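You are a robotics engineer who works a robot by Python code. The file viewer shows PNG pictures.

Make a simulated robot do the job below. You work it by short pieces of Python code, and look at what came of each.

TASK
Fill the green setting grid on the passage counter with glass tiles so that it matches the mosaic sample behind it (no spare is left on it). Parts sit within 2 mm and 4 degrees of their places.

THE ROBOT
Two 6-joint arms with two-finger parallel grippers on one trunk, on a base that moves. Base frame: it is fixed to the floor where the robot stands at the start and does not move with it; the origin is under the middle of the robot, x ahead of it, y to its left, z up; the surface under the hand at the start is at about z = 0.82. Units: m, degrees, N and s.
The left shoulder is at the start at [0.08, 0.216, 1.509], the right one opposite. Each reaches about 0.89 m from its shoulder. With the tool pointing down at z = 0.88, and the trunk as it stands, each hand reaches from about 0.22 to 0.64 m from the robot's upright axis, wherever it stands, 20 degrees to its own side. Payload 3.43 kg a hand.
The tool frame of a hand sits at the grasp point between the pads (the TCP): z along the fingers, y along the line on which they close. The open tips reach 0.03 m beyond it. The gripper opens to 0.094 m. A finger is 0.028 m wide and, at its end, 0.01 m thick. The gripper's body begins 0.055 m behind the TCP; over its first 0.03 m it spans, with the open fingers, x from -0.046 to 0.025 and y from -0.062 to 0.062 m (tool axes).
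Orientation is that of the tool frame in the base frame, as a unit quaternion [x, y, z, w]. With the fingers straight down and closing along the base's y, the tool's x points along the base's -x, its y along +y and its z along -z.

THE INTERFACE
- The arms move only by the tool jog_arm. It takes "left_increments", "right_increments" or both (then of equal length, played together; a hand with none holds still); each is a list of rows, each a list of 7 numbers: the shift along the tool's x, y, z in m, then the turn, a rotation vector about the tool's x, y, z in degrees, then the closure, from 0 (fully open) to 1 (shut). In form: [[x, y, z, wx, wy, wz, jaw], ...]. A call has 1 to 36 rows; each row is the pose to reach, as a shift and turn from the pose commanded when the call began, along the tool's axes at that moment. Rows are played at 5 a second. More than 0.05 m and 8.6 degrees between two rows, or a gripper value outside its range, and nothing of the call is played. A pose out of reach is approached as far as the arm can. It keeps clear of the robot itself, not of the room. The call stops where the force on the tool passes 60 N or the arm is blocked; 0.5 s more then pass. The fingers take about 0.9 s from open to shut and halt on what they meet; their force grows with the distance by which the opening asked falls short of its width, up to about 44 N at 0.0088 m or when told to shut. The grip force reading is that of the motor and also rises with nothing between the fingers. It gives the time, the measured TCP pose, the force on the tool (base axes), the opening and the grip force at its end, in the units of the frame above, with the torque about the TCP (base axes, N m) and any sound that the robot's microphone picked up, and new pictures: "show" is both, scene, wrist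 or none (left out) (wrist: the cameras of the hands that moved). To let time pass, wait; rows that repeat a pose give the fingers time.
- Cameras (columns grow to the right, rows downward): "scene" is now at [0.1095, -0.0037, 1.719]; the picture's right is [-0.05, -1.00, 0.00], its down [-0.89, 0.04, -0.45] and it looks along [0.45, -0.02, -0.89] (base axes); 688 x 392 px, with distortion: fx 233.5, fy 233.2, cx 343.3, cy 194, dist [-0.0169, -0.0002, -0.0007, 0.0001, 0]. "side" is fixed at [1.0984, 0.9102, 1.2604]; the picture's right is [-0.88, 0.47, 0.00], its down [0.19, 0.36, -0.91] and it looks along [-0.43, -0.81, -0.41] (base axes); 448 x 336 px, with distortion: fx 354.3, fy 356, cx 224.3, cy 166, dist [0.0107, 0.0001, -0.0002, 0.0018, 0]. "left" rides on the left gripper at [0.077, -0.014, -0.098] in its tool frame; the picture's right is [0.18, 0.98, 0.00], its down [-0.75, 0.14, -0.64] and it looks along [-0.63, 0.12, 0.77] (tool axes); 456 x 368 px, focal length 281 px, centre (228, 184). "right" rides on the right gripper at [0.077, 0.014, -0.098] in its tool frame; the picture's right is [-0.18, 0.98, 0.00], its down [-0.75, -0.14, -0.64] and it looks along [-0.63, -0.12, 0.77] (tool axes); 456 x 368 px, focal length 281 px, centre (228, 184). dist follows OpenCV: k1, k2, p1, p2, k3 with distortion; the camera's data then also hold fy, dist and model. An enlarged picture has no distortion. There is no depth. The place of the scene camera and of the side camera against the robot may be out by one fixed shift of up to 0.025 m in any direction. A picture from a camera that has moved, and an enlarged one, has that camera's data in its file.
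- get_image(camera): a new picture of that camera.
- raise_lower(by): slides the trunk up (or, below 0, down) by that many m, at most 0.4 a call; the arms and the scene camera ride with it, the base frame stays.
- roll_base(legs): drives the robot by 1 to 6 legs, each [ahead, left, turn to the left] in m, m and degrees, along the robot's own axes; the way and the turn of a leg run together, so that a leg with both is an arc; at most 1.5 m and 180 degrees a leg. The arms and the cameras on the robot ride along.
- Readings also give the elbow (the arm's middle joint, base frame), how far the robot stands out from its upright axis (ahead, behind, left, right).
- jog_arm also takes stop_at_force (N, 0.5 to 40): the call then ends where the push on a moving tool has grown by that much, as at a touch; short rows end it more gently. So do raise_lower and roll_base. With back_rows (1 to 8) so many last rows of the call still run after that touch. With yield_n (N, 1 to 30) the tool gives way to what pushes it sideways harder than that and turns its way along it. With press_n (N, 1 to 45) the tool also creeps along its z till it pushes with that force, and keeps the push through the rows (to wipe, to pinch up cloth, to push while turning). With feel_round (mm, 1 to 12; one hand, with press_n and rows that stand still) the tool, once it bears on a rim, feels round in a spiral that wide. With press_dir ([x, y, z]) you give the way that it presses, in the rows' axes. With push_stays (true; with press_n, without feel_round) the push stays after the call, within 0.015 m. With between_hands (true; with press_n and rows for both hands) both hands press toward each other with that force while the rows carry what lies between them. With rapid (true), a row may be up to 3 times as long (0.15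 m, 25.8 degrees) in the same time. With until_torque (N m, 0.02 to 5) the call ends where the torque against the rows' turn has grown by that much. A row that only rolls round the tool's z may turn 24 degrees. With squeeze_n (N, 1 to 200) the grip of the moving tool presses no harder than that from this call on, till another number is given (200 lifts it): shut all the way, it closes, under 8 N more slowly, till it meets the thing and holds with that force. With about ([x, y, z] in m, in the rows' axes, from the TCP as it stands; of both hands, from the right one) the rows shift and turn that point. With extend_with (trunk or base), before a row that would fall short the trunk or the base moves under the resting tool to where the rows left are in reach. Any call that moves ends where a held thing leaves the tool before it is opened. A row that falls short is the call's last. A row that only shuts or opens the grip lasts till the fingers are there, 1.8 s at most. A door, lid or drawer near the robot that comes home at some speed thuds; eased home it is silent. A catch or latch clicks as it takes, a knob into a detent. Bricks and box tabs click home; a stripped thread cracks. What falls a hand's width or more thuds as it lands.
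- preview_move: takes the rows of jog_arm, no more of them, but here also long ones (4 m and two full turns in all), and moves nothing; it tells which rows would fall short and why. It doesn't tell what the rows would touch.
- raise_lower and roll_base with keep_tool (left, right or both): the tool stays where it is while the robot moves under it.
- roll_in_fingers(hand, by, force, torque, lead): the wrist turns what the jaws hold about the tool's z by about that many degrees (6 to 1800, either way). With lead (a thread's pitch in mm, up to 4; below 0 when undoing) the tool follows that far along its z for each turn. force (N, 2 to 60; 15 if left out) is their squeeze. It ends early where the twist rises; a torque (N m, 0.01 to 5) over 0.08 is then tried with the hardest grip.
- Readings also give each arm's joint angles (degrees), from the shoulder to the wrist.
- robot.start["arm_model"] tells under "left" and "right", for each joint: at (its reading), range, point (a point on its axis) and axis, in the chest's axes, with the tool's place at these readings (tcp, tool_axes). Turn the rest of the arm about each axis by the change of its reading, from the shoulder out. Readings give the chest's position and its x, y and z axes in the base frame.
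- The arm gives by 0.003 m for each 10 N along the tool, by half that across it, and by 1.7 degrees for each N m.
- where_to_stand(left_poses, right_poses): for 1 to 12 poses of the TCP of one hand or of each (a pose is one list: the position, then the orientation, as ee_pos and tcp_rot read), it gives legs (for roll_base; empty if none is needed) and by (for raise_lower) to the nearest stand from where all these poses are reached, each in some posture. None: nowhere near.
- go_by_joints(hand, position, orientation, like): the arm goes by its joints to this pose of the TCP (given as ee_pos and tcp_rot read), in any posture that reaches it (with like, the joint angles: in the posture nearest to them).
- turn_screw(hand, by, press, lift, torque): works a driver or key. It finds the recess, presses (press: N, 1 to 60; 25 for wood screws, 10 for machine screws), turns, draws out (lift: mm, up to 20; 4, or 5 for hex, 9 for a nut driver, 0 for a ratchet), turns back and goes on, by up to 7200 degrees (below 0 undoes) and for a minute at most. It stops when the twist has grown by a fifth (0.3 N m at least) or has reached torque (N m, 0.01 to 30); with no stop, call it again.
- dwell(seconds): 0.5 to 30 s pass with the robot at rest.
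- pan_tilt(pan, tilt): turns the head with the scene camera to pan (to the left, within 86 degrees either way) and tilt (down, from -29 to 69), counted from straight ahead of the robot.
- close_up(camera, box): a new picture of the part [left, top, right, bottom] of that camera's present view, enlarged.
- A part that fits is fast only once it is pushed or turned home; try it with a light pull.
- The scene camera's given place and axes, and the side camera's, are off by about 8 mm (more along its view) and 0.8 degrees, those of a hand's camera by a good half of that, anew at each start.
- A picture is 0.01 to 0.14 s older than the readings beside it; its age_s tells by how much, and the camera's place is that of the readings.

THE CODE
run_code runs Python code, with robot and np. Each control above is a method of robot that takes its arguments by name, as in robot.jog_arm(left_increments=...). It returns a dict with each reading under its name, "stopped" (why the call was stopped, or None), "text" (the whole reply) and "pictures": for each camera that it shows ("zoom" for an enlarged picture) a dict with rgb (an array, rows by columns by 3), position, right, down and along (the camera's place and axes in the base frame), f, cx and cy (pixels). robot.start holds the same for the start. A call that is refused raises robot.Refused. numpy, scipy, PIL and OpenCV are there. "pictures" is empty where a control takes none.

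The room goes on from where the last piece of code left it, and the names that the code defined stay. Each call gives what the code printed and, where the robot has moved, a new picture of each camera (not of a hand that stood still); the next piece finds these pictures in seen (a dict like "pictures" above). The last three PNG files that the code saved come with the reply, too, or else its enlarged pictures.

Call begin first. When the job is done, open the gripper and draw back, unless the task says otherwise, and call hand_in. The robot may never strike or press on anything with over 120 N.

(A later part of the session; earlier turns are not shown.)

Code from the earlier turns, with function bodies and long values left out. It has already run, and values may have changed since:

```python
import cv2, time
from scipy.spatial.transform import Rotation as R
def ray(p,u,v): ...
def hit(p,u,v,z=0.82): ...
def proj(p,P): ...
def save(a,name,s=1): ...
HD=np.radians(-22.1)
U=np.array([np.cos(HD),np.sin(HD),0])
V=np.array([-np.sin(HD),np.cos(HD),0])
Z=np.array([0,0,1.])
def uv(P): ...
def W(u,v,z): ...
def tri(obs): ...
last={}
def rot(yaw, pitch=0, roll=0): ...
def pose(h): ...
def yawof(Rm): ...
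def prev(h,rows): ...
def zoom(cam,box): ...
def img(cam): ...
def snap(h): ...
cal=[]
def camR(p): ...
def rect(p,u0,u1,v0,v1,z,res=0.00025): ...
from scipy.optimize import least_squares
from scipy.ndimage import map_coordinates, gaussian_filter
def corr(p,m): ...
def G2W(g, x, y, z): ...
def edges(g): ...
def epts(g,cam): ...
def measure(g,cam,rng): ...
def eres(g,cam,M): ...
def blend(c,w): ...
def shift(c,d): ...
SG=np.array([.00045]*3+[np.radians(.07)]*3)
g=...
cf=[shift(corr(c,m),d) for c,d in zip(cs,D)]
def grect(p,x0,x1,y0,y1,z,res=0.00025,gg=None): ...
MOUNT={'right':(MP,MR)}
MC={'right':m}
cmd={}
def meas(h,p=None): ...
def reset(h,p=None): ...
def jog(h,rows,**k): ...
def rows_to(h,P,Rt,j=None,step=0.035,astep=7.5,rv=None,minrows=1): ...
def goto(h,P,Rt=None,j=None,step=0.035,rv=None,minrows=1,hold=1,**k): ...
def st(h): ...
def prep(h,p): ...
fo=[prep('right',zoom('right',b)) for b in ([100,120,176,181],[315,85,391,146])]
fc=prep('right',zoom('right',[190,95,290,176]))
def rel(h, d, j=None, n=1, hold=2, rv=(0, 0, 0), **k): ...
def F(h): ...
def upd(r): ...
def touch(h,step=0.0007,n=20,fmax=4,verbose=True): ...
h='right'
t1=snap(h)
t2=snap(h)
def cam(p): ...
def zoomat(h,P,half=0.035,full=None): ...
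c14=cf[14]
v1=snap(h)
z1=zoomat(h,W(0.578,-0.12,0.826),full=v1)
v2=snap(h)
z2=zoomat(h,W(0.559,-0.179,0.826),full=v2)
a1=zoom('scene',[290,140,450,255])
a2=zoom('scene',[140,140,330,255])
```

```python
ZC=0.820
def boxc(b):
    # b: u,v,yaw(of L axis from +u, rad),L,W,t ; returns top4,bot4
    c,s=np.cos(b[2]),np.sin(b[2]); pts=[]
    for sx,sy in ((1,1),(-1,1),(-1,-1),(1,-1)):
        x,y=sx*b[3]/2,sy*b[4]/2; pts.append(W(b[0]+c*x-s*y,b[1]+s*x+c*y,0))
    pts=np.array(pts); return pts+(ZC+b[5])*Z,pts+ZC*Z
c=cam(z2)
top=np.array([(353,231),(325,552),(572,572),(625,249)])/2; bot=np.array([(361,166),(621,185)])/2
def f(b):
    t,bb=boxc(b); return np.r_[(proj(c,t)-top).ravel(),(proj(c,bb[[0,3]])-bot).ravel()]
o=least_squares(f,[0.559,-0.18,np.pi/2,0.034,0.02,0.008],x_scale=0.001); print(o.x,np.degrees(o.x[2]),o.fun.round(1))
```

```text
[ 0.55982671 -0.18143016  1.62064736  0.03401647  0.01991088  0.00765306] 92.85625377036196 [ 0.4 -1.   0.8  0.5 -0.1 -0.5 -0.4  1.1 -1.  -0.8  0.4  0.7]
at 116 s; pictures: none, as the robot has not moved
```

```python
def totool(p,P):
    c=cam(p); mp,mr=MOUNT[p['hand']]; Pt,Rt=tcp_of(c,p['hand']); return Rt.inv().apply(P-Pt)
def mount_true(h):
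    mp,mr=MOUNT[h]; m_=MC[h]; return mp+mr.apply(m_[:3]), mr*R.from_rotvec(m_[3:6])
def tcp_of(c,h):
    mp,mr=mount_true(h); Rt=R.from_matrix(camR(c))*mr.inv(); return c['position']-Rt.apply(mp),Rt
for p,pts in ((fo[0],[(420,112,-1),(668,655,-1)]),(fo[1],[(383,72,1),(326,725,1)]),(fc,[(420,143,0)])):
    c=cam(p); P,Rr=tcp_of(c,'right')
    for u_,v_,s in pts:
        o_,d=ray(c,u_/2,v_/2); o_=Rr.inv().apply(o_-P); d=Rr.inv().apply(d); print(((o_+d*(0.03-o_[2])/d[2])*1000).round(2))
print(mount_true('right')[0])
def gridcam(p,verbose=False):
    c0=cam(p); d=np.zeros(6)
    for rng in (5,2.5,2):
        M=measure(g,shift(c0,d),rng)
        o=least_squares(lambda d: np.r_[eres(g,shift(c0,d),M)/0.5,d/SG],d,x_scale=0.001,loss='soft_l1'); d=o.x
    if verbose: print('grid fit n',len(M),'rms',np.sqrt(np.mean(eres(g,shift(c0,d),M)**2)).round(2),'d',(uv(d[:3])*1000).round(2),np.degrees(d[3:]).round(2))
    return shift(c0,d),d
for p in (t1,t2):
    c,d=gridcam(p,True); print(uv(tcp_of(c,'right')[0]))
DIM={'N':(0.034,0.020),'W':(0.034,0.0433)}; TH=0.008
def findtile(c,u,v,kind,rad=0.03,res=0.0004):
    L,Wd=DIM[kind]; e=rad+0.03
    im=rect(c,u-e,u+e,v-e,v+e,ZC+TH,res).astype(np.float32); valid=cv2.erode((im.sum(2)>0).astype(np.uint8),np.ones((9,9)))
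    im=cv2.GaussianBlur(np.sqrt(im+4),(0,0),1.2)
    gu=-np.gradient(im,axis=0); gv=-np.gradient(im,axis=1); best=(-1,)
    n=int(0.03/res); ii,jj=np.mgrid[-n:n+1,-n:n+1]; du=-ii*res; dv=-jj*res
    for a in np.radians(np.arange(0,180,3)):
        cs_,sn=np.cos(a),np.sin(a); x=cs_*du+sn*dv; y=-sn*du+cs_*dv
        gx=np.linalg.norm(cs_*gu+sn*gv,axis=2)*valid; gy=np.linalg.norm(-sn*gu+cs_*gv,axis=2)*valid
        gx,gy=np.sqrt(np.maximum(gx-0.5*gy,0)),np.sqrt(np.maximum(gy-0.5*gx,0))
        sc=1
        for im_,k in ((gx,(abs(x-L/2)<res)&(abs(y)<Wd/2)),(gx,(abs(x+L/2)<res)&(abs(y)<Wd/2)),(gy,(abs(y-Wd/2)<res)&(abs(x)<L/2)),(gy,(abs(y+Wd/2)<res)&(abs(x)<L/2))):
            sc=sc*(np.maximum(cv2.filter2D(im_.astype(np.float32),-1,(k/k.sum()).astype(np.float32),borderType=cv2.BORDER_CONSTANT),0)+0.02)
        sc=sc[n:-n,n:-n]; i,j=np.unravel_index(sc.argmax(),sc.shape)
        if sc[i,j]>best[0]: best=(sc[i,j],u+e-(i+n)*res,v+e-(j+n)*res,a)
    return best
# tile pose: (centre of top face in world, Rotation with x along 34 mm, z up)
def tpose(u,v,a,z=None): return W(u,v,ZC+TH if z is None else z),R.from_euler('z',HD+a)
def tedges(kind,n=14):
    L,Wd=DIM[kind]; P=[];N=[];B=[];t=np.linspace(-0.86,0.86,n)
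    for b in (0,1):
        for s in (1,-1):
            P+=[(s*L/2,q*Wd/2,-b*TH) for q in t]; N+=[(s,0,0)]*n
            P+=[(q*L/2,s*Wd/2,-b*TH) for q in t]; N+=[(0,s,0)]*n
        B+=[b]*4*n
    return np.array(P),np.array(N,float),np.array(B)
def occluded(c,h,P,w):
    Pt,Rt=tcp_of(c,h); A=Rt.inv().apply(P-Pt); C=Rt.inv().apply(c['position']-Pt)
    t=np.linspace(0,0.8,160)[:,None,None]; Q=A[None]+(C-A)[None]*t
    ay=abs(Q[...,1]); th=np.where(Q[...,2]>0.012,0.0115,0.016); xw=np.where(Q[...,2]>0.012,0.0155,0.018)
    return ((abs(Q[...,0])<xw)&(ay>w/2-0.0008)&(ay<w/2+th)&(Q[...,2]<0.031)).any(0)
def fittile(c,h,T0,kind,w,free=(0,1,5),prior=None,rngs=(0.0015,0.0008,0.0005),bottom=True):
    # free: indices of (du,dv,dz, rx,ry,rz in the tile frame)
    Pm,Nm,B=tedges(kind); a=cv2.GaussianBlur(np.sqrt(c['rgb'].astype(np.float32)+4),(0,0),1.0); H,Wd=a.shape[:2]
    free=list(free); x=np.zeros(6); prior=np.array([.003,.003,.003,.1,.1,.1]) if prior is None else np.array(prior)
    def T(x): return T0[0]+W(*x[:3]),T0[1]*R.from_rotvec(x[3:])
    for rg in rngs:
        P0,R_=T(x); P=P0+R_.apply(Pm); N=R_.apply(Nm); Tn=np.cross(R_.apply(Z),N)
        view=c['position']-P; dist=np.linalg.norm(view,axis=1); face=(view*N).sum(1)/dist
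        ok=~occluded(c,h,P,w)&((B==0)|((face>0.22)&bottom))
        q=proj(c,P); t=proj(c,P+Tn*.001)-q; n=np.stack([-t[:,1],t[:,0]],1); n/=np.linalg.norm(n,axis=1)[:,None]
        pm=c['f']/np.mean((P-c['position'])@c['along']); rr=rg*pm; s=np.arange(-rr-1,rr+1.01,0.25); M=[]
        for i in np.where(ok)[0]:
            cc=q[i]+s[:,None]*n[i]
            if cc[:,0].min()<4 or cc[:,0].max()>Wd-5 or cc[:,1].min()<4 or cc[:,1].max()>H-5: continue
            tt=np.array([n[i,1],-n[i,0]])
            pr=np.mean([np.stack([map_coordinates(a[...,k],[cc[:,1]+o*tt[1],cc[:,0]+o*tt[0]],order=1) for k in range(3)],1) for o in (-3,-1.5,0,1.5,3)],0)
            d=np.linalg.norm(pr[8:]-pr[:-8],axis=1); k=d.argmax()
            if k==0 or k==len(d)-1 or d[k]<0.25: continue
            M.append((i,*(q[i]+s[k+4]*n[i]),*n[i]))
        M=np.array(M).reshape(-1,5); I=M[:,0].astype(int)
        def f(y):
            xx=x.copy(); xx[free]=y; P0,R_=T(xx)
            return np.r_[((proj(c,P0+R_.apply(Pm[I]))-M[:,1:3])*M[:,3:5]).sum(1)/pm/0.0003,(xx/prior)[free]]
        o=least_squares(f,x[free],loss='soft_l1',x_scale=0.001); x[free]=o.x
    return T(x),M,float(np.sqrt(np.mean(o.fun[:len(M)]**2))*0.3)
def drawtile(c,T,kind,M=None,s=2,im=None,col=(255,0,255)):
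    L,Wd=DIM[kind]
    if im is None: im=cv2.resize(np.ascontiguousarray(c['rgb']),None,fx=s,fy=s,interpolation=cv2.INTER_CUBIC)
    for z in (0,-TH):
        q=(proj(c,T[0]+T[1].apply([(sx*L/2,sy*Wd/2,z) for sx,sy in ((1,1),(-1,1),(-1,-1),(1,-1))]))+0.5)*s-0.5
        if z==0: cv2.polylines(im,[(q*16).astype(np.int32)],True,col,1,cv2.LINE_AA,4)
        else:
            for p in q: cv2.circle(im,tuple(int(v) for v in p),2,col,-1)
    if M is not None:
        for p in (M[:,1:3]+.5)*s-.5: cv2.circle(im,tuple(int(round(v)) for v in p),1,(0,255,255),-1)
    return im
def tyaw(T): x=T[1].apply([1,0,0]); return np.degrees(np.arctan2(x@V,x@U))
t0=time.time(); c=cam(z2); b=findtile(c,0.555,-0.175,'N',0.015); print(b,time.time()-t0)
Tt,M,rms=fittile(c,'right',tpose(*b[1:]),'N',0.094,free=(0,1,2,5)); print(uv(Tt[0]),tyaw(Tt),len(M),rms,time.time()-t0)
save(drawtile(c,Tt,'N',M),'a.png')
```

```text
[ 12.97 -48.33  30.  ]
[-14.48 -48.11  30.  ]
[13.4 48.3 30. ]
[-14.32  48.18  30.  ]
[13.25 -0.03 30.  ]
[ 0.06843529  0.00655399 -0.08845879]
grid fit n 62 rms 0.21 d [ 0.15 -0.4   0.22] [-0.02  0.02  0.01]
[ 0.47261479 -0.25647484  0.85574054]
grid fit n 72 rms 0.17 d [-0.41  0.2  -0.17] [ 0.02 -0.   -0.03]
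[ 0.49077214 -0.18597992  0.85983157]
(np.float32(4.203074), np.float64(0.5596000000000001), np.float64(-0.1812), np.float64(1.6231562043547265)) 4.476253986358643
[ 0.5596168  -0.18119074  0.82775918] 92.8009366468226 70 0.13241012253968987 4.581681251525879
at 116 s; pictures: a.png
```

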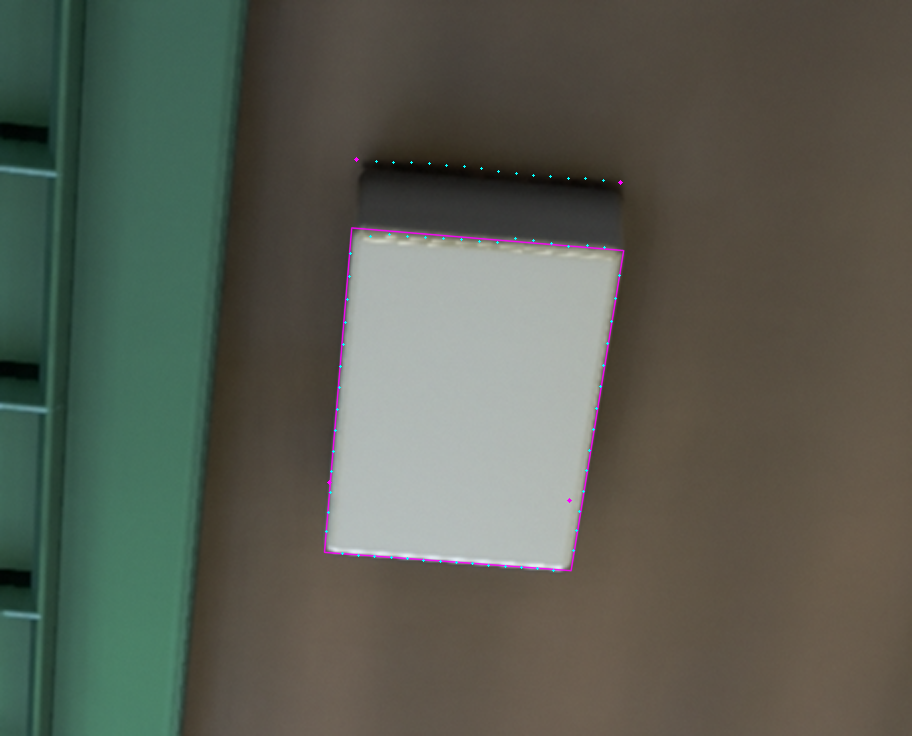

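```python
def jw(w): return float(np.clip(1-w/0.094,0,1))
def wid(h): return last[h+'_width']
HB=[150,62,330,207]
def hsnap(h,box=HB): return prep(h,zoom(h,box))
def intool(c,h,T):
    Pt,Rt=tcp_of(c,h); return Rt.inv().apply(T[0]-Pt),Rt.inv()*T[1]
def wrap(a,p=180): return (a+p/2)%p-p/2
def descend(h,z,steps=(0.006,0.004,0.002,0.0007,0),fmax=2.5):
    # monotonic steps, averaging the height readings
    est=None;n=0
    for s in steps:
        cur=est if est is not None else meas(h)[0][2]
        dz=min(0,z+s-cur)
        if dz>-0.0001 and est is not None: continue
        r=rel(h,(0,0,dz),n=max(1,int(-dz/0.006)),hold=3); zm=meas(h,r['pictures'][h])[0][2]
        n+=1; est=zm if est is None else (est+dz)+(zm-est-dz)/n
        if F(h)[2]>fmax: print('touch at',round(est,4),round(zm,4),F(h)); break
    return est
def align(h,T,kind,axis,off=(0,0),n=3,show=True):
    for i in range(n):
        p=hsnap(h); c=cam(p); T,M,rms=fittile(c,h,T,kind,wid(h),rngs=(0.0025,0.0012,0.0005))
        Pt,Rt=tcp_of(c,h); tgt=T[0]-Rt.apply([off[0],off[1],0]); tip=Pt+Rt.apply([0,0,0.03]); e=uv(tgt-tip); ey=wrap(tyaw(T)-(90 if axis=='x' else 0)-yawof(Rt))
        print('align err',(e*1000).round(1),'yaw %.1f'%ey,'n',len(M),'rms %.2f'%rms)
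        if (np.hypot(*e[:2])<0.0008 and abs(ey)<1) or i==n-1: break
        rel(h,(e[0],e[1],0),rv=(0,0,-ey),n=1+int(abs(ey)/7))
    if show: save(drawtile(c,T,kind,M),'a.png')
    return T
h='right'
goto(h,W(0.50,-0.22,1.0),rot(0))
Tw=Tt
goto(h,Tw[0]+0.07*Z,rot(tyaw(Tw)-90),j=jw(0.052),hold=3); st(h)
goto(h,Tw[0]+0.042*Z,rot(tyaw(Tw)-90)); st(h)
Tw=align(h,Tw,'N','x')
```

```text
off by [-0.7  3.6  2.4]
right cmd [ 0.5608 -0.1812  0.8978] yaw 2.9 tilt [0.1 0. ] meas-cmd [ 2.2  0.4 -0.3] w 0.0523 gf 0.0 F [-0.6, 0.0, 0.4] J [-3.8, 23.0, 57.8, 0.1, -80.7, 1.1]
right cmd [ 0.5598 -0.181   0.8694] yaw 2.8 tilt [-0.  0.] meas-cmd [ 1.7  0.4 -1. ] w 0.0523 gf 0.0 F [-0.2, 0.6, 0.8] J [-3.9, 24.6, 50.0, 0.1, -74.6, 1.2]
align err [ -1.4  -1.7 -10.6] yaw -0.4 n 70 rms 0.19
align err [  0.1  -0.5 -12.8] yaw 0.1 n 70 rms 0.20
at 121 s; pictures: scene, right, side, a.png
```

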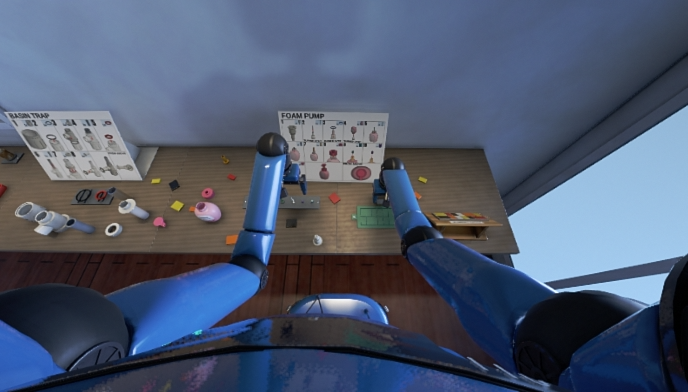

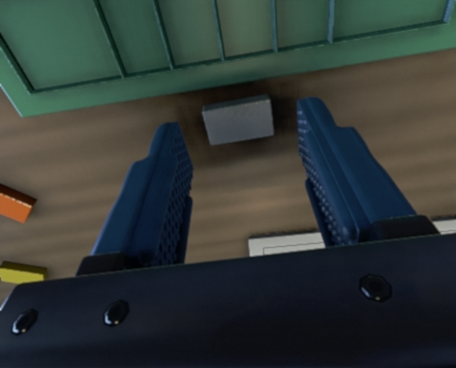

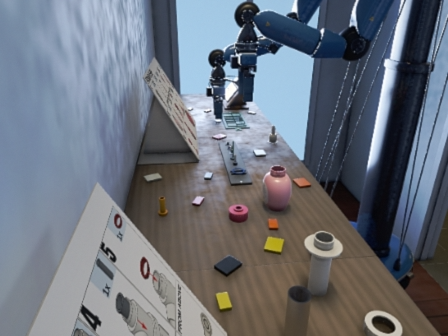

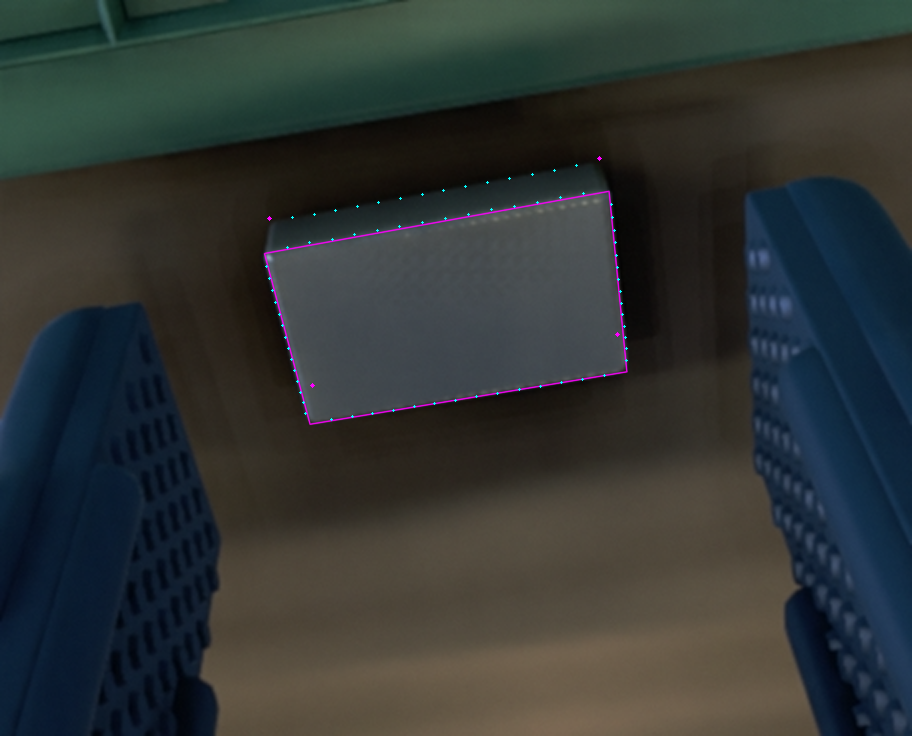

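```python
def grip(h,sq=15):
    r=rel(h,(0,0,0),j=1.0,hold=5,squeeze_n=sq); return r
def inhand(h,kind,axis,T_tool=None,name='b.png'):
    p=hsnap(h); c=cam(p); Pt,Rt=tcp_of(c,h)
    if T_tool is None: T_tool=(np.array([0,0,0.0265]),R.from_quat([0,1,0,0])*R.from_euler('z',90 if axis=='x' else 0,degrees=True))
    T0=(Pt+Rt.apply(T_tool[0]),Rt*T_tool[1])
    T,M,rms=fittile(c,h,T0,kind,wid(h),free=(0,1,2,5),prior=[.002,.002,.0007,.1,.1,.02],rngs=(0.0016,0.001,0.0005))
    tt=intool(c,h,T); print('in hand',(tt[0]*1000).round(2),np.degrees((T_tool[1].inv()*tt[1]).as_rotvec()).round(2),'n',len(M),'rms %.2f'%rms,'w',wid(h),'gf',last[h+'_gripper_force'])
    if name: save(drawtile(c,T,kind,M),name)
    return tt
ze=descend(h,0.8545); print(ze)
Tw=align(h,Tw,'N','x',n=1)
grip(h); st(h)
rel(h,(0,0,0.025),n=3); st(h)
th=inhand(h,'N','x')
```

```text
0.8546537908094474
align err [ 1.7 -0.4  2.5] yaw 0.0 n 70 rms 0.22
right cmd [ 0.5583 -0.1819  0.8547] yaw 2.4 tilt [-0.   0.1] meas-cmd [0.3 1.5 0.2] w 0.0332 gf 12.0 F [-0.3, 0.4, -0.1] J [-3.8, 25.5, 45.8, 0.1, -71.4, 1.5]
right cmd [ 0.5581 -0.182   0.8798] yaw 2.4 tilt [-0.   0.1] meas-cmd [-1.4 -1.2  0.9] w 0.0332 gf 12.1 F [-1.0, 1.2, -0.5] J [-3.7, 22.8, 55.2, 0.1, -78.0, 1.5]
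in hand [-3.71 -0.05 30.11] [-0.    0.    0.95] n 36 rms 0.19 w 0.0332 gf 12.1
at 130 s; pictures: scene, right, side, a.png, b.png
```

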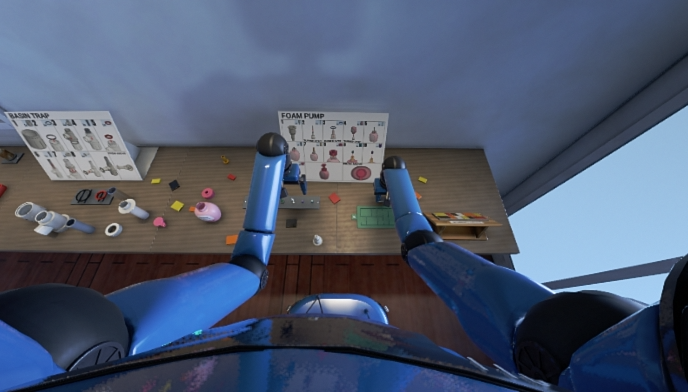

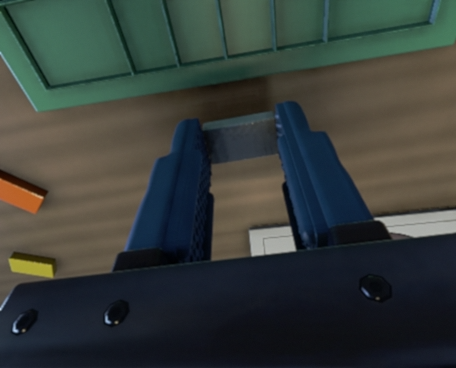

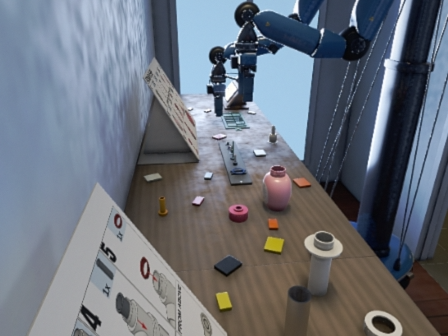

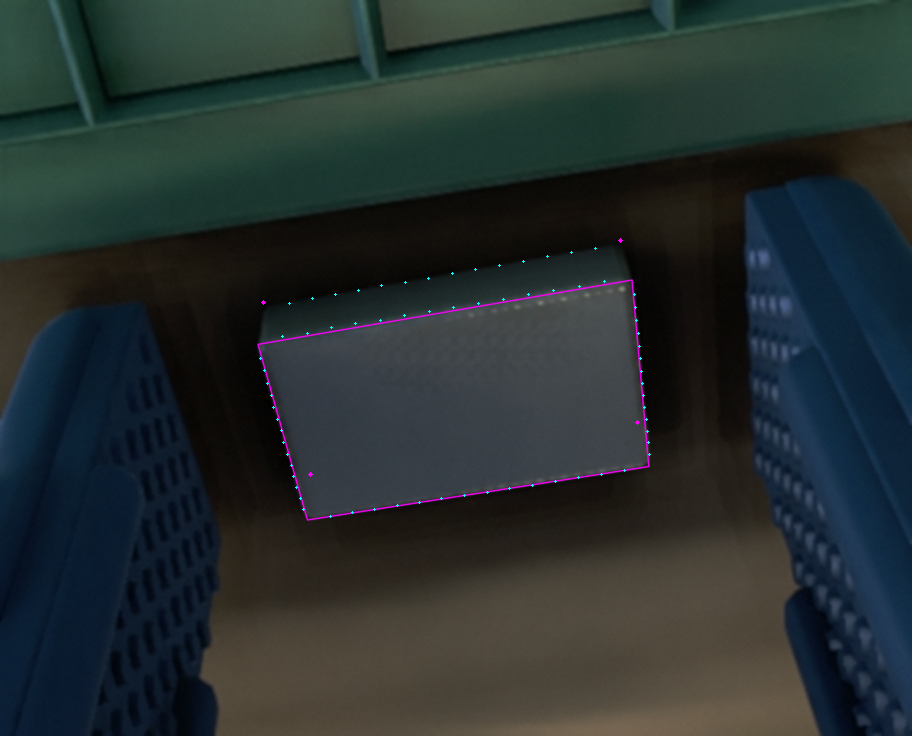

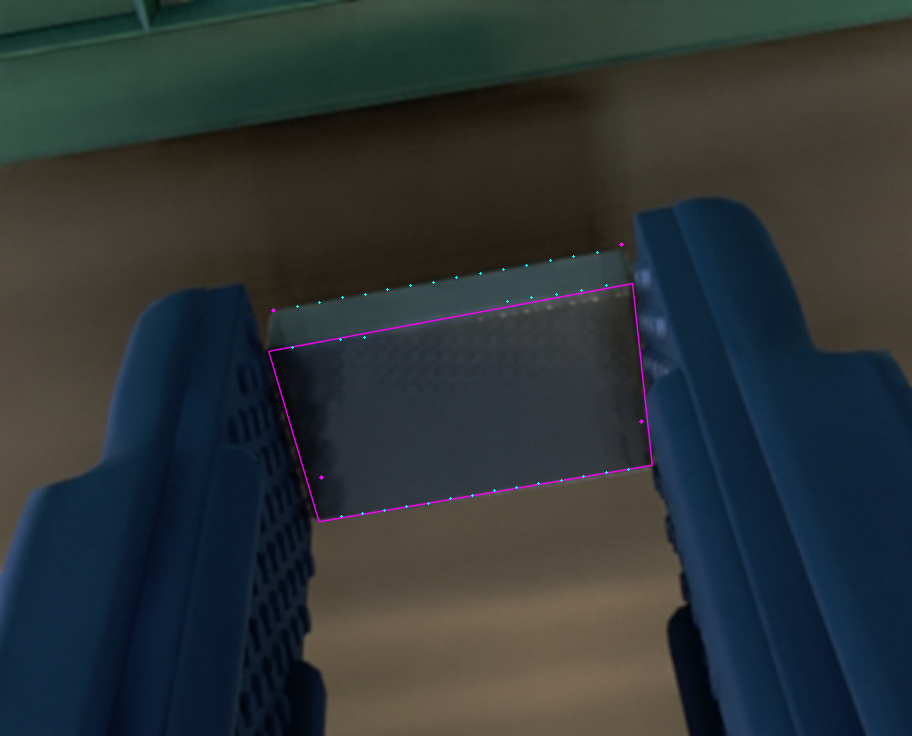

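```python
PY=0.0233; PX=0.0373; ZP=0.8249; ZR=0.8295
def ribs():
    Ls=[((x,-4*PY),(x,4*PY)) for x in (-PX,0,PX)]
    Ls+=[((0,k*PY),(PX,k*PY)) for k in (4,2,1,0,-1,-2,-4)]+[((-PX,k*PY),(0,k*PY)) for k in (4,3,1,0,-1,-2,-4)]
    return Ls
def drawribs(c,im=None,s=2,col=(255,255,0),dots=True):
    if im is None: im=cv2.resize(np.ascontiguousarray(c['rgb']),None,fx=s,fy=s,interpolation=cv2.INTER_CUBIC)
    for A,B in ribs():
        n=int(np.hypot(A[0]-B[0],A[1]-B[1])/0.002); t=np.linspace(0,1,n)
        q=(proj(c,G2W(g,A[0]+(B[0]-A[0])*t,A[1]+(B[1]-A[1])*t,ZR))+.5)*s-.5
        for p in q:
            if abs(p).max()<5000: cv2.circle(im,tuple(int(round(v)) for v in p),1,col,-1)
    return im
cg,d=gridcam(cal[-1],True)
save(np.hstack([drawribs(shift(cam(p),d)) for p in fo]),'c.png')
def release(h,w,lift=0.02):
    rel(h,(0,0,0),j=jw(w),hold=4)
    if lift: rel(h,(0,0,lift),n=3)
goto(h,W(0.585,-0.20,0.88),rot(-88)); st(h)
ze=descend(h,0.8548); print(ze)
release(h,0.05,0.04); st(h)
```

```text
grid fit n 103 rms 0.16 d [ 0.26 -0.17  0.35] [-0.02 -0.03 -0.02]
right cmd [ 0.585  -0.1999  0.8801] yaw -88.0 tilt [0. 0.] meas-cmd [-0.8  0.6  0.6] w 0.0332 gf 11.9 F [-0.3, -0.3, 0.0] J [-1.6, 29.1, 44.7, 0.1, -73.7, 90.0]
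0.8548186078765615
right cmd [ 0.5851 -0.1992  0.8943] yaw -88.0 tilt [0.1 0.1] meas-cmd [-1.   2.  -0.8] w 0.05 gf 0.1 F [-0.2, 1.4, 0.2] J [-1.8, 27.8, 49.5, 0.1, -77.2, 90.0]
at 140 s; pictures: scene, right, side, c.png
```

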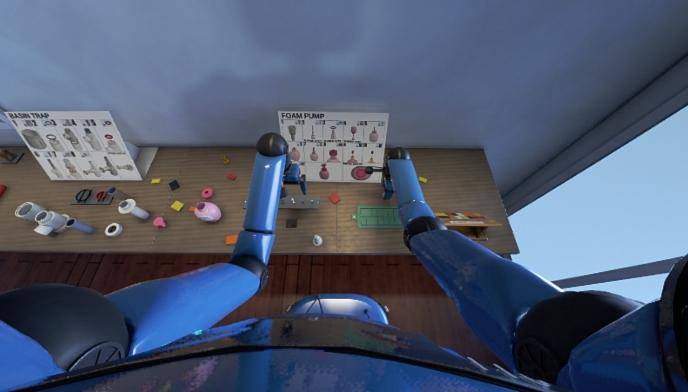

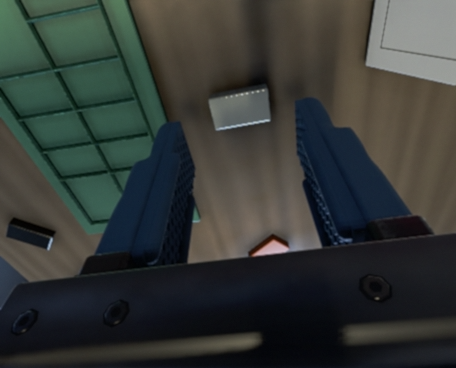

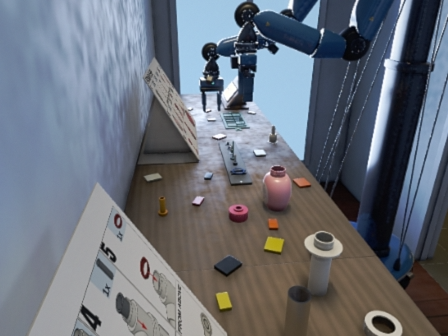

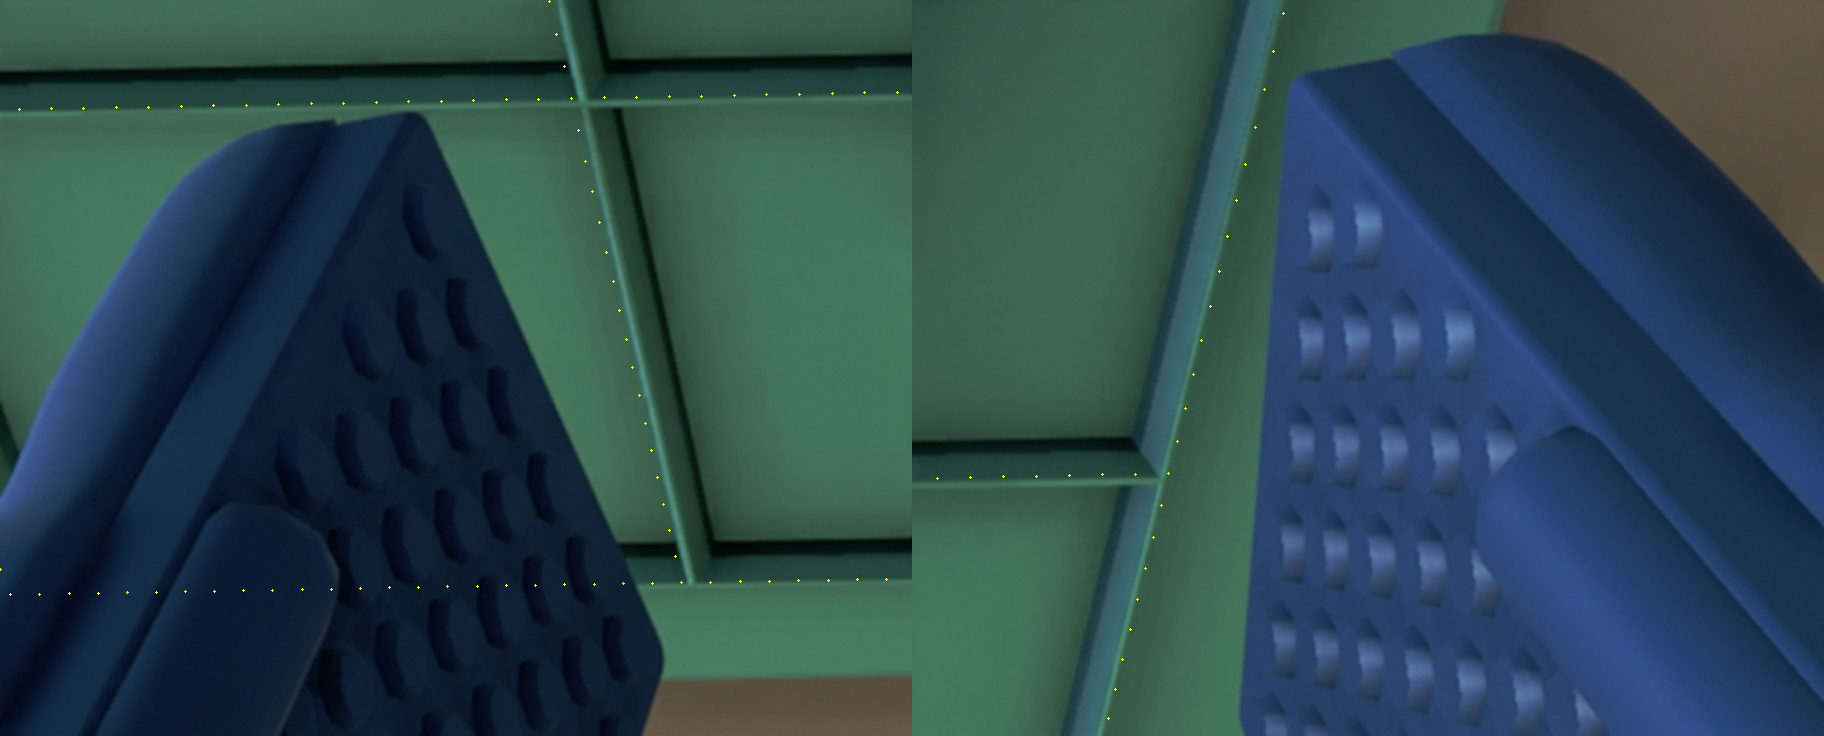

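```python
PY=0.02312; PX=0.0372; GX0=0.00015; GY0=0.0002; DIM['W']=(0.034,0.043)
def ribs():
    Ls=[((x,-4*PY),(x,4*PY)) for x in (-PX,0,PX)]
    Ls+=[((0,k*PY),(PX,k*PY)) for k in (4,2,1,0,-1,-2,-4)]+[((-PX,k*PY),(0,k*PY)) for k in (4,3,1,0,-1,-2,-4)]
    return [((a[0]+GX0,a[1]+GY0),(b[0]+GX0,b[1]+GY0)) for a,b in Ls]
CELL={'F1':(1,3,'W','red'),'F2':(1,1.5,'N','black'),'F3':(1,.5,'N','yellow'),'F4':(1,-.5,'N','white'),'F5':(1,-1.5,'N','orange'),'F6':(1,-3,'W','black'),
      'N1':(-1,3.5,'N','yellow'),'N2':(-1,2,'W','orange'),'N3':(-1,.5,'N','white'),'N4':(-1,-.5,'N','black'),'N5':(-1,-1.5,'N','red'),'N6':(-1,-3,'W','yellow')}
def cellP(n,z): r_,k,_,_=CELL[n]; return G2W(g,GX0+r_*PX/2,GY0+k*PY,z)
GYAW=np.degrees(g[2])
def look(h,u,v,kind,rad=0.015,name='a.png',half=0.04):
    p=zoomat(h,W(u,v,0.826),half=half+rad/2); c=cam(p); b=findtile(c,u,v,kind,rad,res=0.0005)
    T,M,rms=fittile(c,h,tpose(*b[1:]),kind,wid(h)); print('tile',uv(T[0]).round(4),'yaw %.1f'%tyaw(T),'score %.2f'%b[0],'n',len(M),'rms %.2f'%rms)
    if name: save(drawtile(c,T,kind,M),name)
    return T
def servo_down(h,errfn,zs,gain=1.0,fmax=2.2,show=True):
    # errfn gives (lateral error uv, yaw error, TCP height); step down through the heights zs while correcting
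    e,ey,z=errfn(); est=z
    for zt in zs:
        dz=min(0,zt-est); cor=np.clip(e[:2]*gain,-0.003,0.003); cor[abs(e[:2])<0.00015]=0
        r=rel(h,(cor[0],cor[1],dz),rv=(0,0,-ey if abs(ey)>0.25 else 0),hold=3,n=max(1,int(-dz/0.006)))
        e,ey,z=errfn(); est=est+dz+0.6*(z-est-dz)
        if show: print('  z %.4f est %.4f'%(z,est),'err',(e[:2]*1000).round(2),'yaw %.2f'%ey,'F',F(h).round(1))
        if F(h)[2]>fmax: print('  touch'); break
    return e,ey,est
state={}
def pick(h,T,kind,axis='y',yaw=None,depth=0.0037,off=(0,0),margin=0.014,sq=15):
    w=DIM[kind][0 if axis=='x' else 1]
    y0=tyaw(T)-(90 if axis=='x' else 0); ref=yawof(cmd[h][1]) if yaw is None else yaw; y0=ref+wrap(y0-ref)
    Rt=rot(y0); o=-Rt.apply([off[0],off[1],0])
    goto(h,T[0]+o+0.06*Z,Rt,j=jw(w+margin),hold=3); goto(h,T[0]+o+0.047*Z,Rt)
    s={'T':T}
    def err():
        p=hsnap(h); c=cam(p); T,M,rms=fittile(c,h,s['T'],kind,wid(h),rngs=(0.002,0.001,0.0005))
        s.update(T=T,c=c,M=M,rms=rms); Pt,Rt=tcp_of(c,h)
        if len(M)<30 or rms>0.45: save(drawtile(c,T,kind,M),'a.png'); raise RuntimeError('poor tile fit %d %.2f'%(len(M),rms))
        e=uv(T[0]-Rt.apply([off[0],off[1],0])-Pt-Rt.apply([0,0,0.03]))
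        return e,wrap(tyaw(T)-(90 if axis=='x' else 0)-yawof(Rt)),Pt[2]
    zf=ZC+TH+0.03-depth
    e,ey,est=servo_down(h,err,[zf+0.013,zf+0.008,zf+0.005,zf+0.0025,zf+0.001,zf])
    T2,_,_=fittile(s['c'],h,s['T'],kind,wid(h),free=(0,1,2,5),rngs=(0.0006,0.0005))
    tt=intool(s['c'],h,s['T']); zt=est-(ZC+TH); print('top in tool z: by readings %.1f, by size %.1f'%(zt*1000,intool(s['c'],h,T2)[0][2]*1000))
    save(drawtile(s['c'],s['T'],kind,s['M']),'a.png')
    C=mount_true(h)[0]; P=C+(tt[0]-C)*(zt-C[2])/(tt[0][2]-C[2])
    grip(h,sq); rel(h,(0,0,0.03),n=3)
    x=tt[1].apply([1,0,0]); k=np.round(np.degrees(np.arctan2(x[1],x[0]))/90)*90
    state[h]=dict(kind=kind,axis=axis,tt=(np.array([P[0],0,P[2]]),R.from_euler('z',k,degrees=True)*R.from_euler('x',180,degrees=True)))
    inhand(h)
def inhand(h,name='b.png'):
    s=state[h]; p=hsnap(h); c=cam(p); Pt,Rt=tcp_of(c,h); t0=s['tt']
    T,M,rms=fittile(c,h,(Pt+Rt.apply(t0[0]),Rt*t0[1]),s['kind'],wid(h),free=(0,1,5),prior=[.002,.002,.0007,.1,.1,.02],rngs=(0.0012,0.0008,0.0005))
    tt=intool(c,h,T); print('in hand',(tt[0]*1000).round(2),'was',(t0[0]*1000).round(2),np.degrees((t0[1].inv()*tt[1]).as_rotvec()).round(2),'n',len(M),'rms %.2f'%rms,'w',wid(h),'gf',last[h+'_gripper_force'])
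    if len(M)>15: s['tt']=(np.array([tt[0][0],0,t0[0][2]]),t0[1])
    if name: save(drawtile(c,T,s['kind'],M),name)
def cellerr(h,name):
    def err():
        p=snap(h); c,d=gridcam(p); Pt,Rt=tcp_of(c,h); tt=state[h]['tt']; T=(Pt+Rt.apply(tt[0]),Rt*tt[1])
        state[h].update(d=d,T=T,Rt=Rt)
        return uv(cellP(name,0)-T[0]+T[1].apply([0,0,TH])),wrap(GYAW-tyaw(T)),Pt[2]
    return err
def cellview(h,name='c.png'):
    s=state[h]; c=shift(cam(hsnap(h)),s['d']); im=drawribs(c); save(drawtile(c,s['T'],s['kind'],im=im),name)
def hover(h,name,yaw=0):
    tt=state[h]['tt']; Rt=rot(GYAW+yaw); o=-Rt.apply([tt[0][0],0,0]); zb=tt[0][2]+TH
    goto(h,cellP(name,0.86+zb)+o,Rt); goto(h,cellP(name,0.847+zb)+o,Rt)
    e,ey,est=servo_down(h,cellerr(h,name),[z+zb for z in (0.843,0.840,0.838,0.8365,0.835)])
    cellview(h); return e
goto(h,W(0.575,-0.20,0.895),rot(2))
Tw=look(h,0.585,-0.202,'N',0.008)
pick(h,Tw,'N',yaw=0)
hover(h,'F4')
```

```text
tile [ 0.5852 -0.2     0.828 ] yaw 2.3 score 2.11 n 70 rms 0.20
  z 0.8690 est 0.8683 err [0.7  0.17] yaw -0.16 F [-0.1  0.5 -0. ]
  z 0.8614 est 0.8618 err [-0.2   0.19] yaw -0.19 F [-0.4  0.2 -0.2]
  z 0.8588 est 0.8590 err [ 0.88 -0.77] yaw -0.20 F [ 0.1 -0.2  0.1]
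  z 0.8578 est 0.8574 err [0.56 0.26] yaw -0.23 F [ 0.4 -0.3 -0. ]
  z 0.8542 est 0.8546 err [-1.35  0.28] yaw -0.19 F [ 0.3 -0.   0.2]
  z 0.8536 est 0.8539 err [-0.21 -0.7 ] yaw -0.21 F [-0.4  0.4 -0.2]
top in tool z: by readings 25.9, by size 25.5
in hand [-0.64 -0.01 25.9 ] was [ 0.07  0.   25.89] [-0.   -0.   -0.05] n 21 rms 0.19 w 0.0195 gf 13.2
  z 0.8773 est 0.8771 err [0.4  0.48] yaw 0.13 F [-0.4 -0.1 -0.4]
  z 0.8744 est 0.8742 err [-0.12  0.58] yaw 0.14 F [0.2 0.4 0.2]
  z 0.8722 est 0.8720 err [ 0.54 -0.2 ] yaw 0.14 F [-0.1  0.  -0.5]
  z 0.8710 est 0.8708 err [0.24 0.65] yaw 0.15 F [ 0.1  0.3 -0.4]
  z 0.8688 est 0.8688 err [-0.06  0.67] yaw 0.15 F [ 0.  -0.1 -0. ]
at 162 s; pictures: scene, right, side, a.png, b.png, c.png
```

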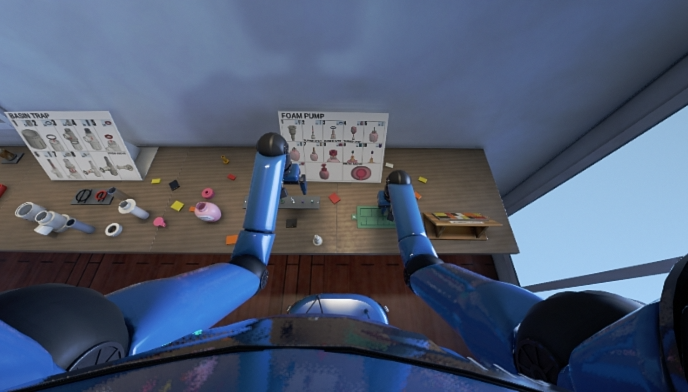

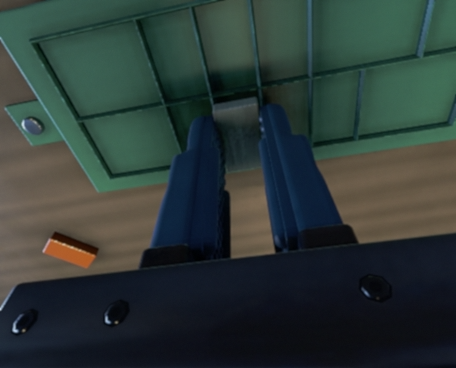

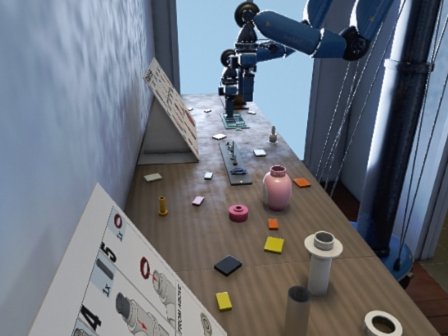

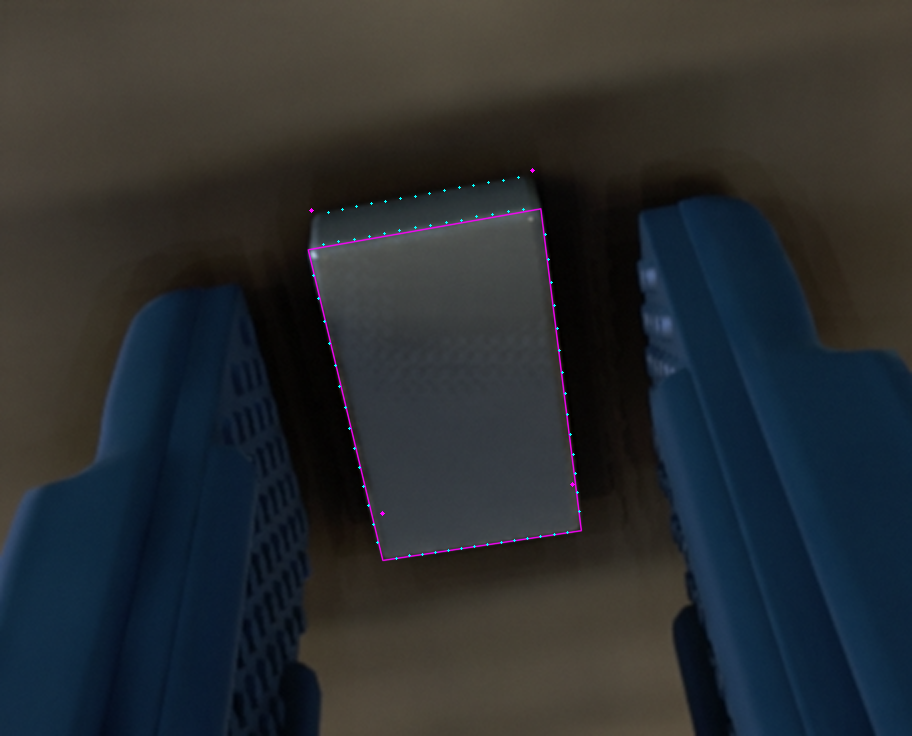

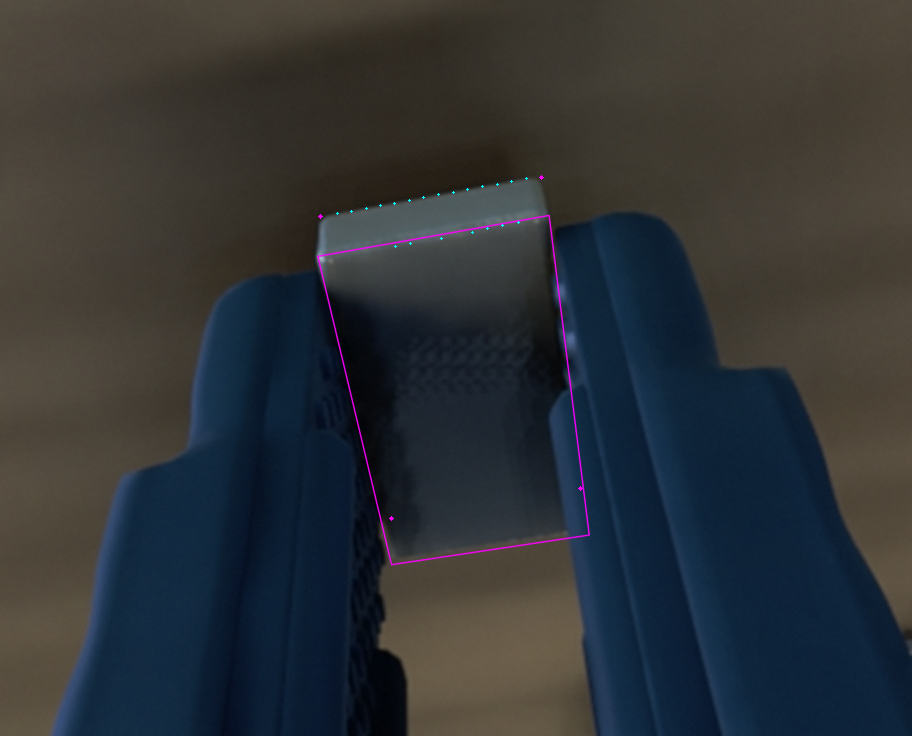

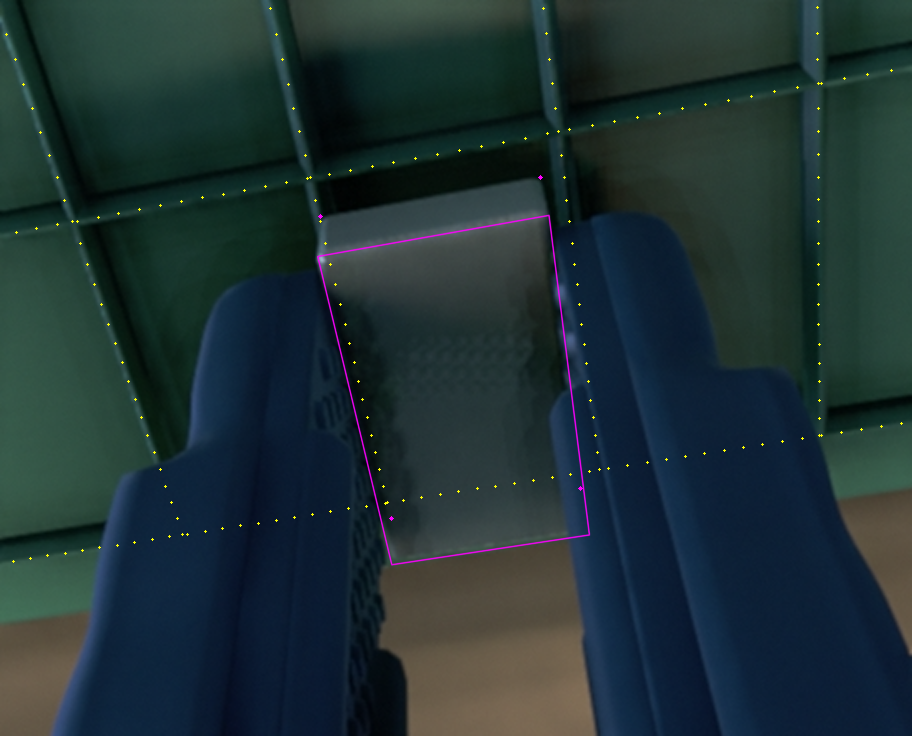

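```python
def insert(h,name,free=False):
    tt=state[h]['tt']; zb=tt[0][2]+TH
    zmin=max(ZP+zb,(ZR if free else ZP+TH)+0.03)   # TCP height at first contact
    zs=[z+zb for z in (0.8333,0.8318,0.8305)]; zs=[z for z in zs if z>zmin+0.0005]
    e,ey,est=servo_down(h,cellerr(h,name),zs)
    err=cellerr(h,name); print('expected stop at TCP z %.4f'%zmin)
    for i in range(12):
        if F(h)[2]>1.8: break
        rel(h,(0,0,-0.0008),hold=4); e,ey,z=err(); print('  z %.4f'%z,'bottom %.4f'%(z-zb),'err',(e[:2]*1000).round(2),'F',F(h).round(1))
    cellview(h); return z if i else est,zmin
def letgo(h,extra=0.006):
    w=DIM[state[h]['kind']][0 if state[h]['axis']=='x' else 1]
    rel(h,(0,0,0),j=jw(w+extra),hold=4); rel(h,(0,0,0.012),n=3); rel(h,(0,0,0.02),n=2)
def checkcell(h,name,fn='a.png'):
    full=snap(h); _,d=gridcam(full); kind=CELL[name][2]; c=shift(cam(zoomat(h,cellP(name,0.83),half=0.04,full=full)),d)
    T0=(cellP(name,ZP+TH),R.from_euler('z',HD+g[2]))
    T,M,rms=fittile(c,h,T0,kind,wid(h),bottom=False)
    print(name,'off',(uv(T[0]-T0[0])*1000).round(2),'yaw %.2f'%wrap(tyaw(T)-GYAW),'n',len(M),'rms %.2f'%rms)
    save(drawtile(c,T0,kind,M),fn)
z,zm=insert(h,'F4',free=True)
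if z<zm+0.0012:
    letgo(h); rel(h,(0,0,0),j=0.3,hold=3); checkcell(h,'F4')
```

```text
z 0.8668 est 0.8670 err [ 0.75 -0.44] yaw 0.15 F [-0.   0.1 -0.4]
  z 0.8655 est 0.8656 err [-0.61 -0.43] yaw 0.15 F [-0.3  0.2 -0.3]
  z 0.8652 est 0.8649 err [ 0.36 -0.53] yaw 0.16 F [-0.1 -0.2 -0.2]
expected stop at TCP z 0.8595
  z 0.8638 bottom 0.8300 err [ 0.06 -0.45] F [0.2 0.1 0. ]
  z 0.8638 bottom 0.8299 err [ 0.13 -0.48] F [ 0.  -0.4  0. ]
  z 0.8635 bottom 0.8296 err [-0.12 -0.54] F [ 0.2  0.1 -0.2]
  z 0.8628 bottom 0.8289 err [-0.44 -0.39] F [ 0.   0.  -0.1]
  z 0.8614 bottom 0.8275 err [-0.7  -0.37] F [-0.1 -0.2 -0. ]
  z 0.8611 bottom 0.8272 err [-0.68  0.21] F [ 0.6  1.1 -0.3]
  z 0.8601 bottom 0.8262 err [-0.    0.31] F [0.3 0.2 0.5]
  z 0.8600 bottom 0.8261 err [-0.12  0.32] F [0.2 1.8 3. ]
F4 off [ 0.14 -0.37  0.  ] yaw 0.11 n 56 rms 0.14
at 179 s; pictures: scene, right, side, c.png, a.png
```

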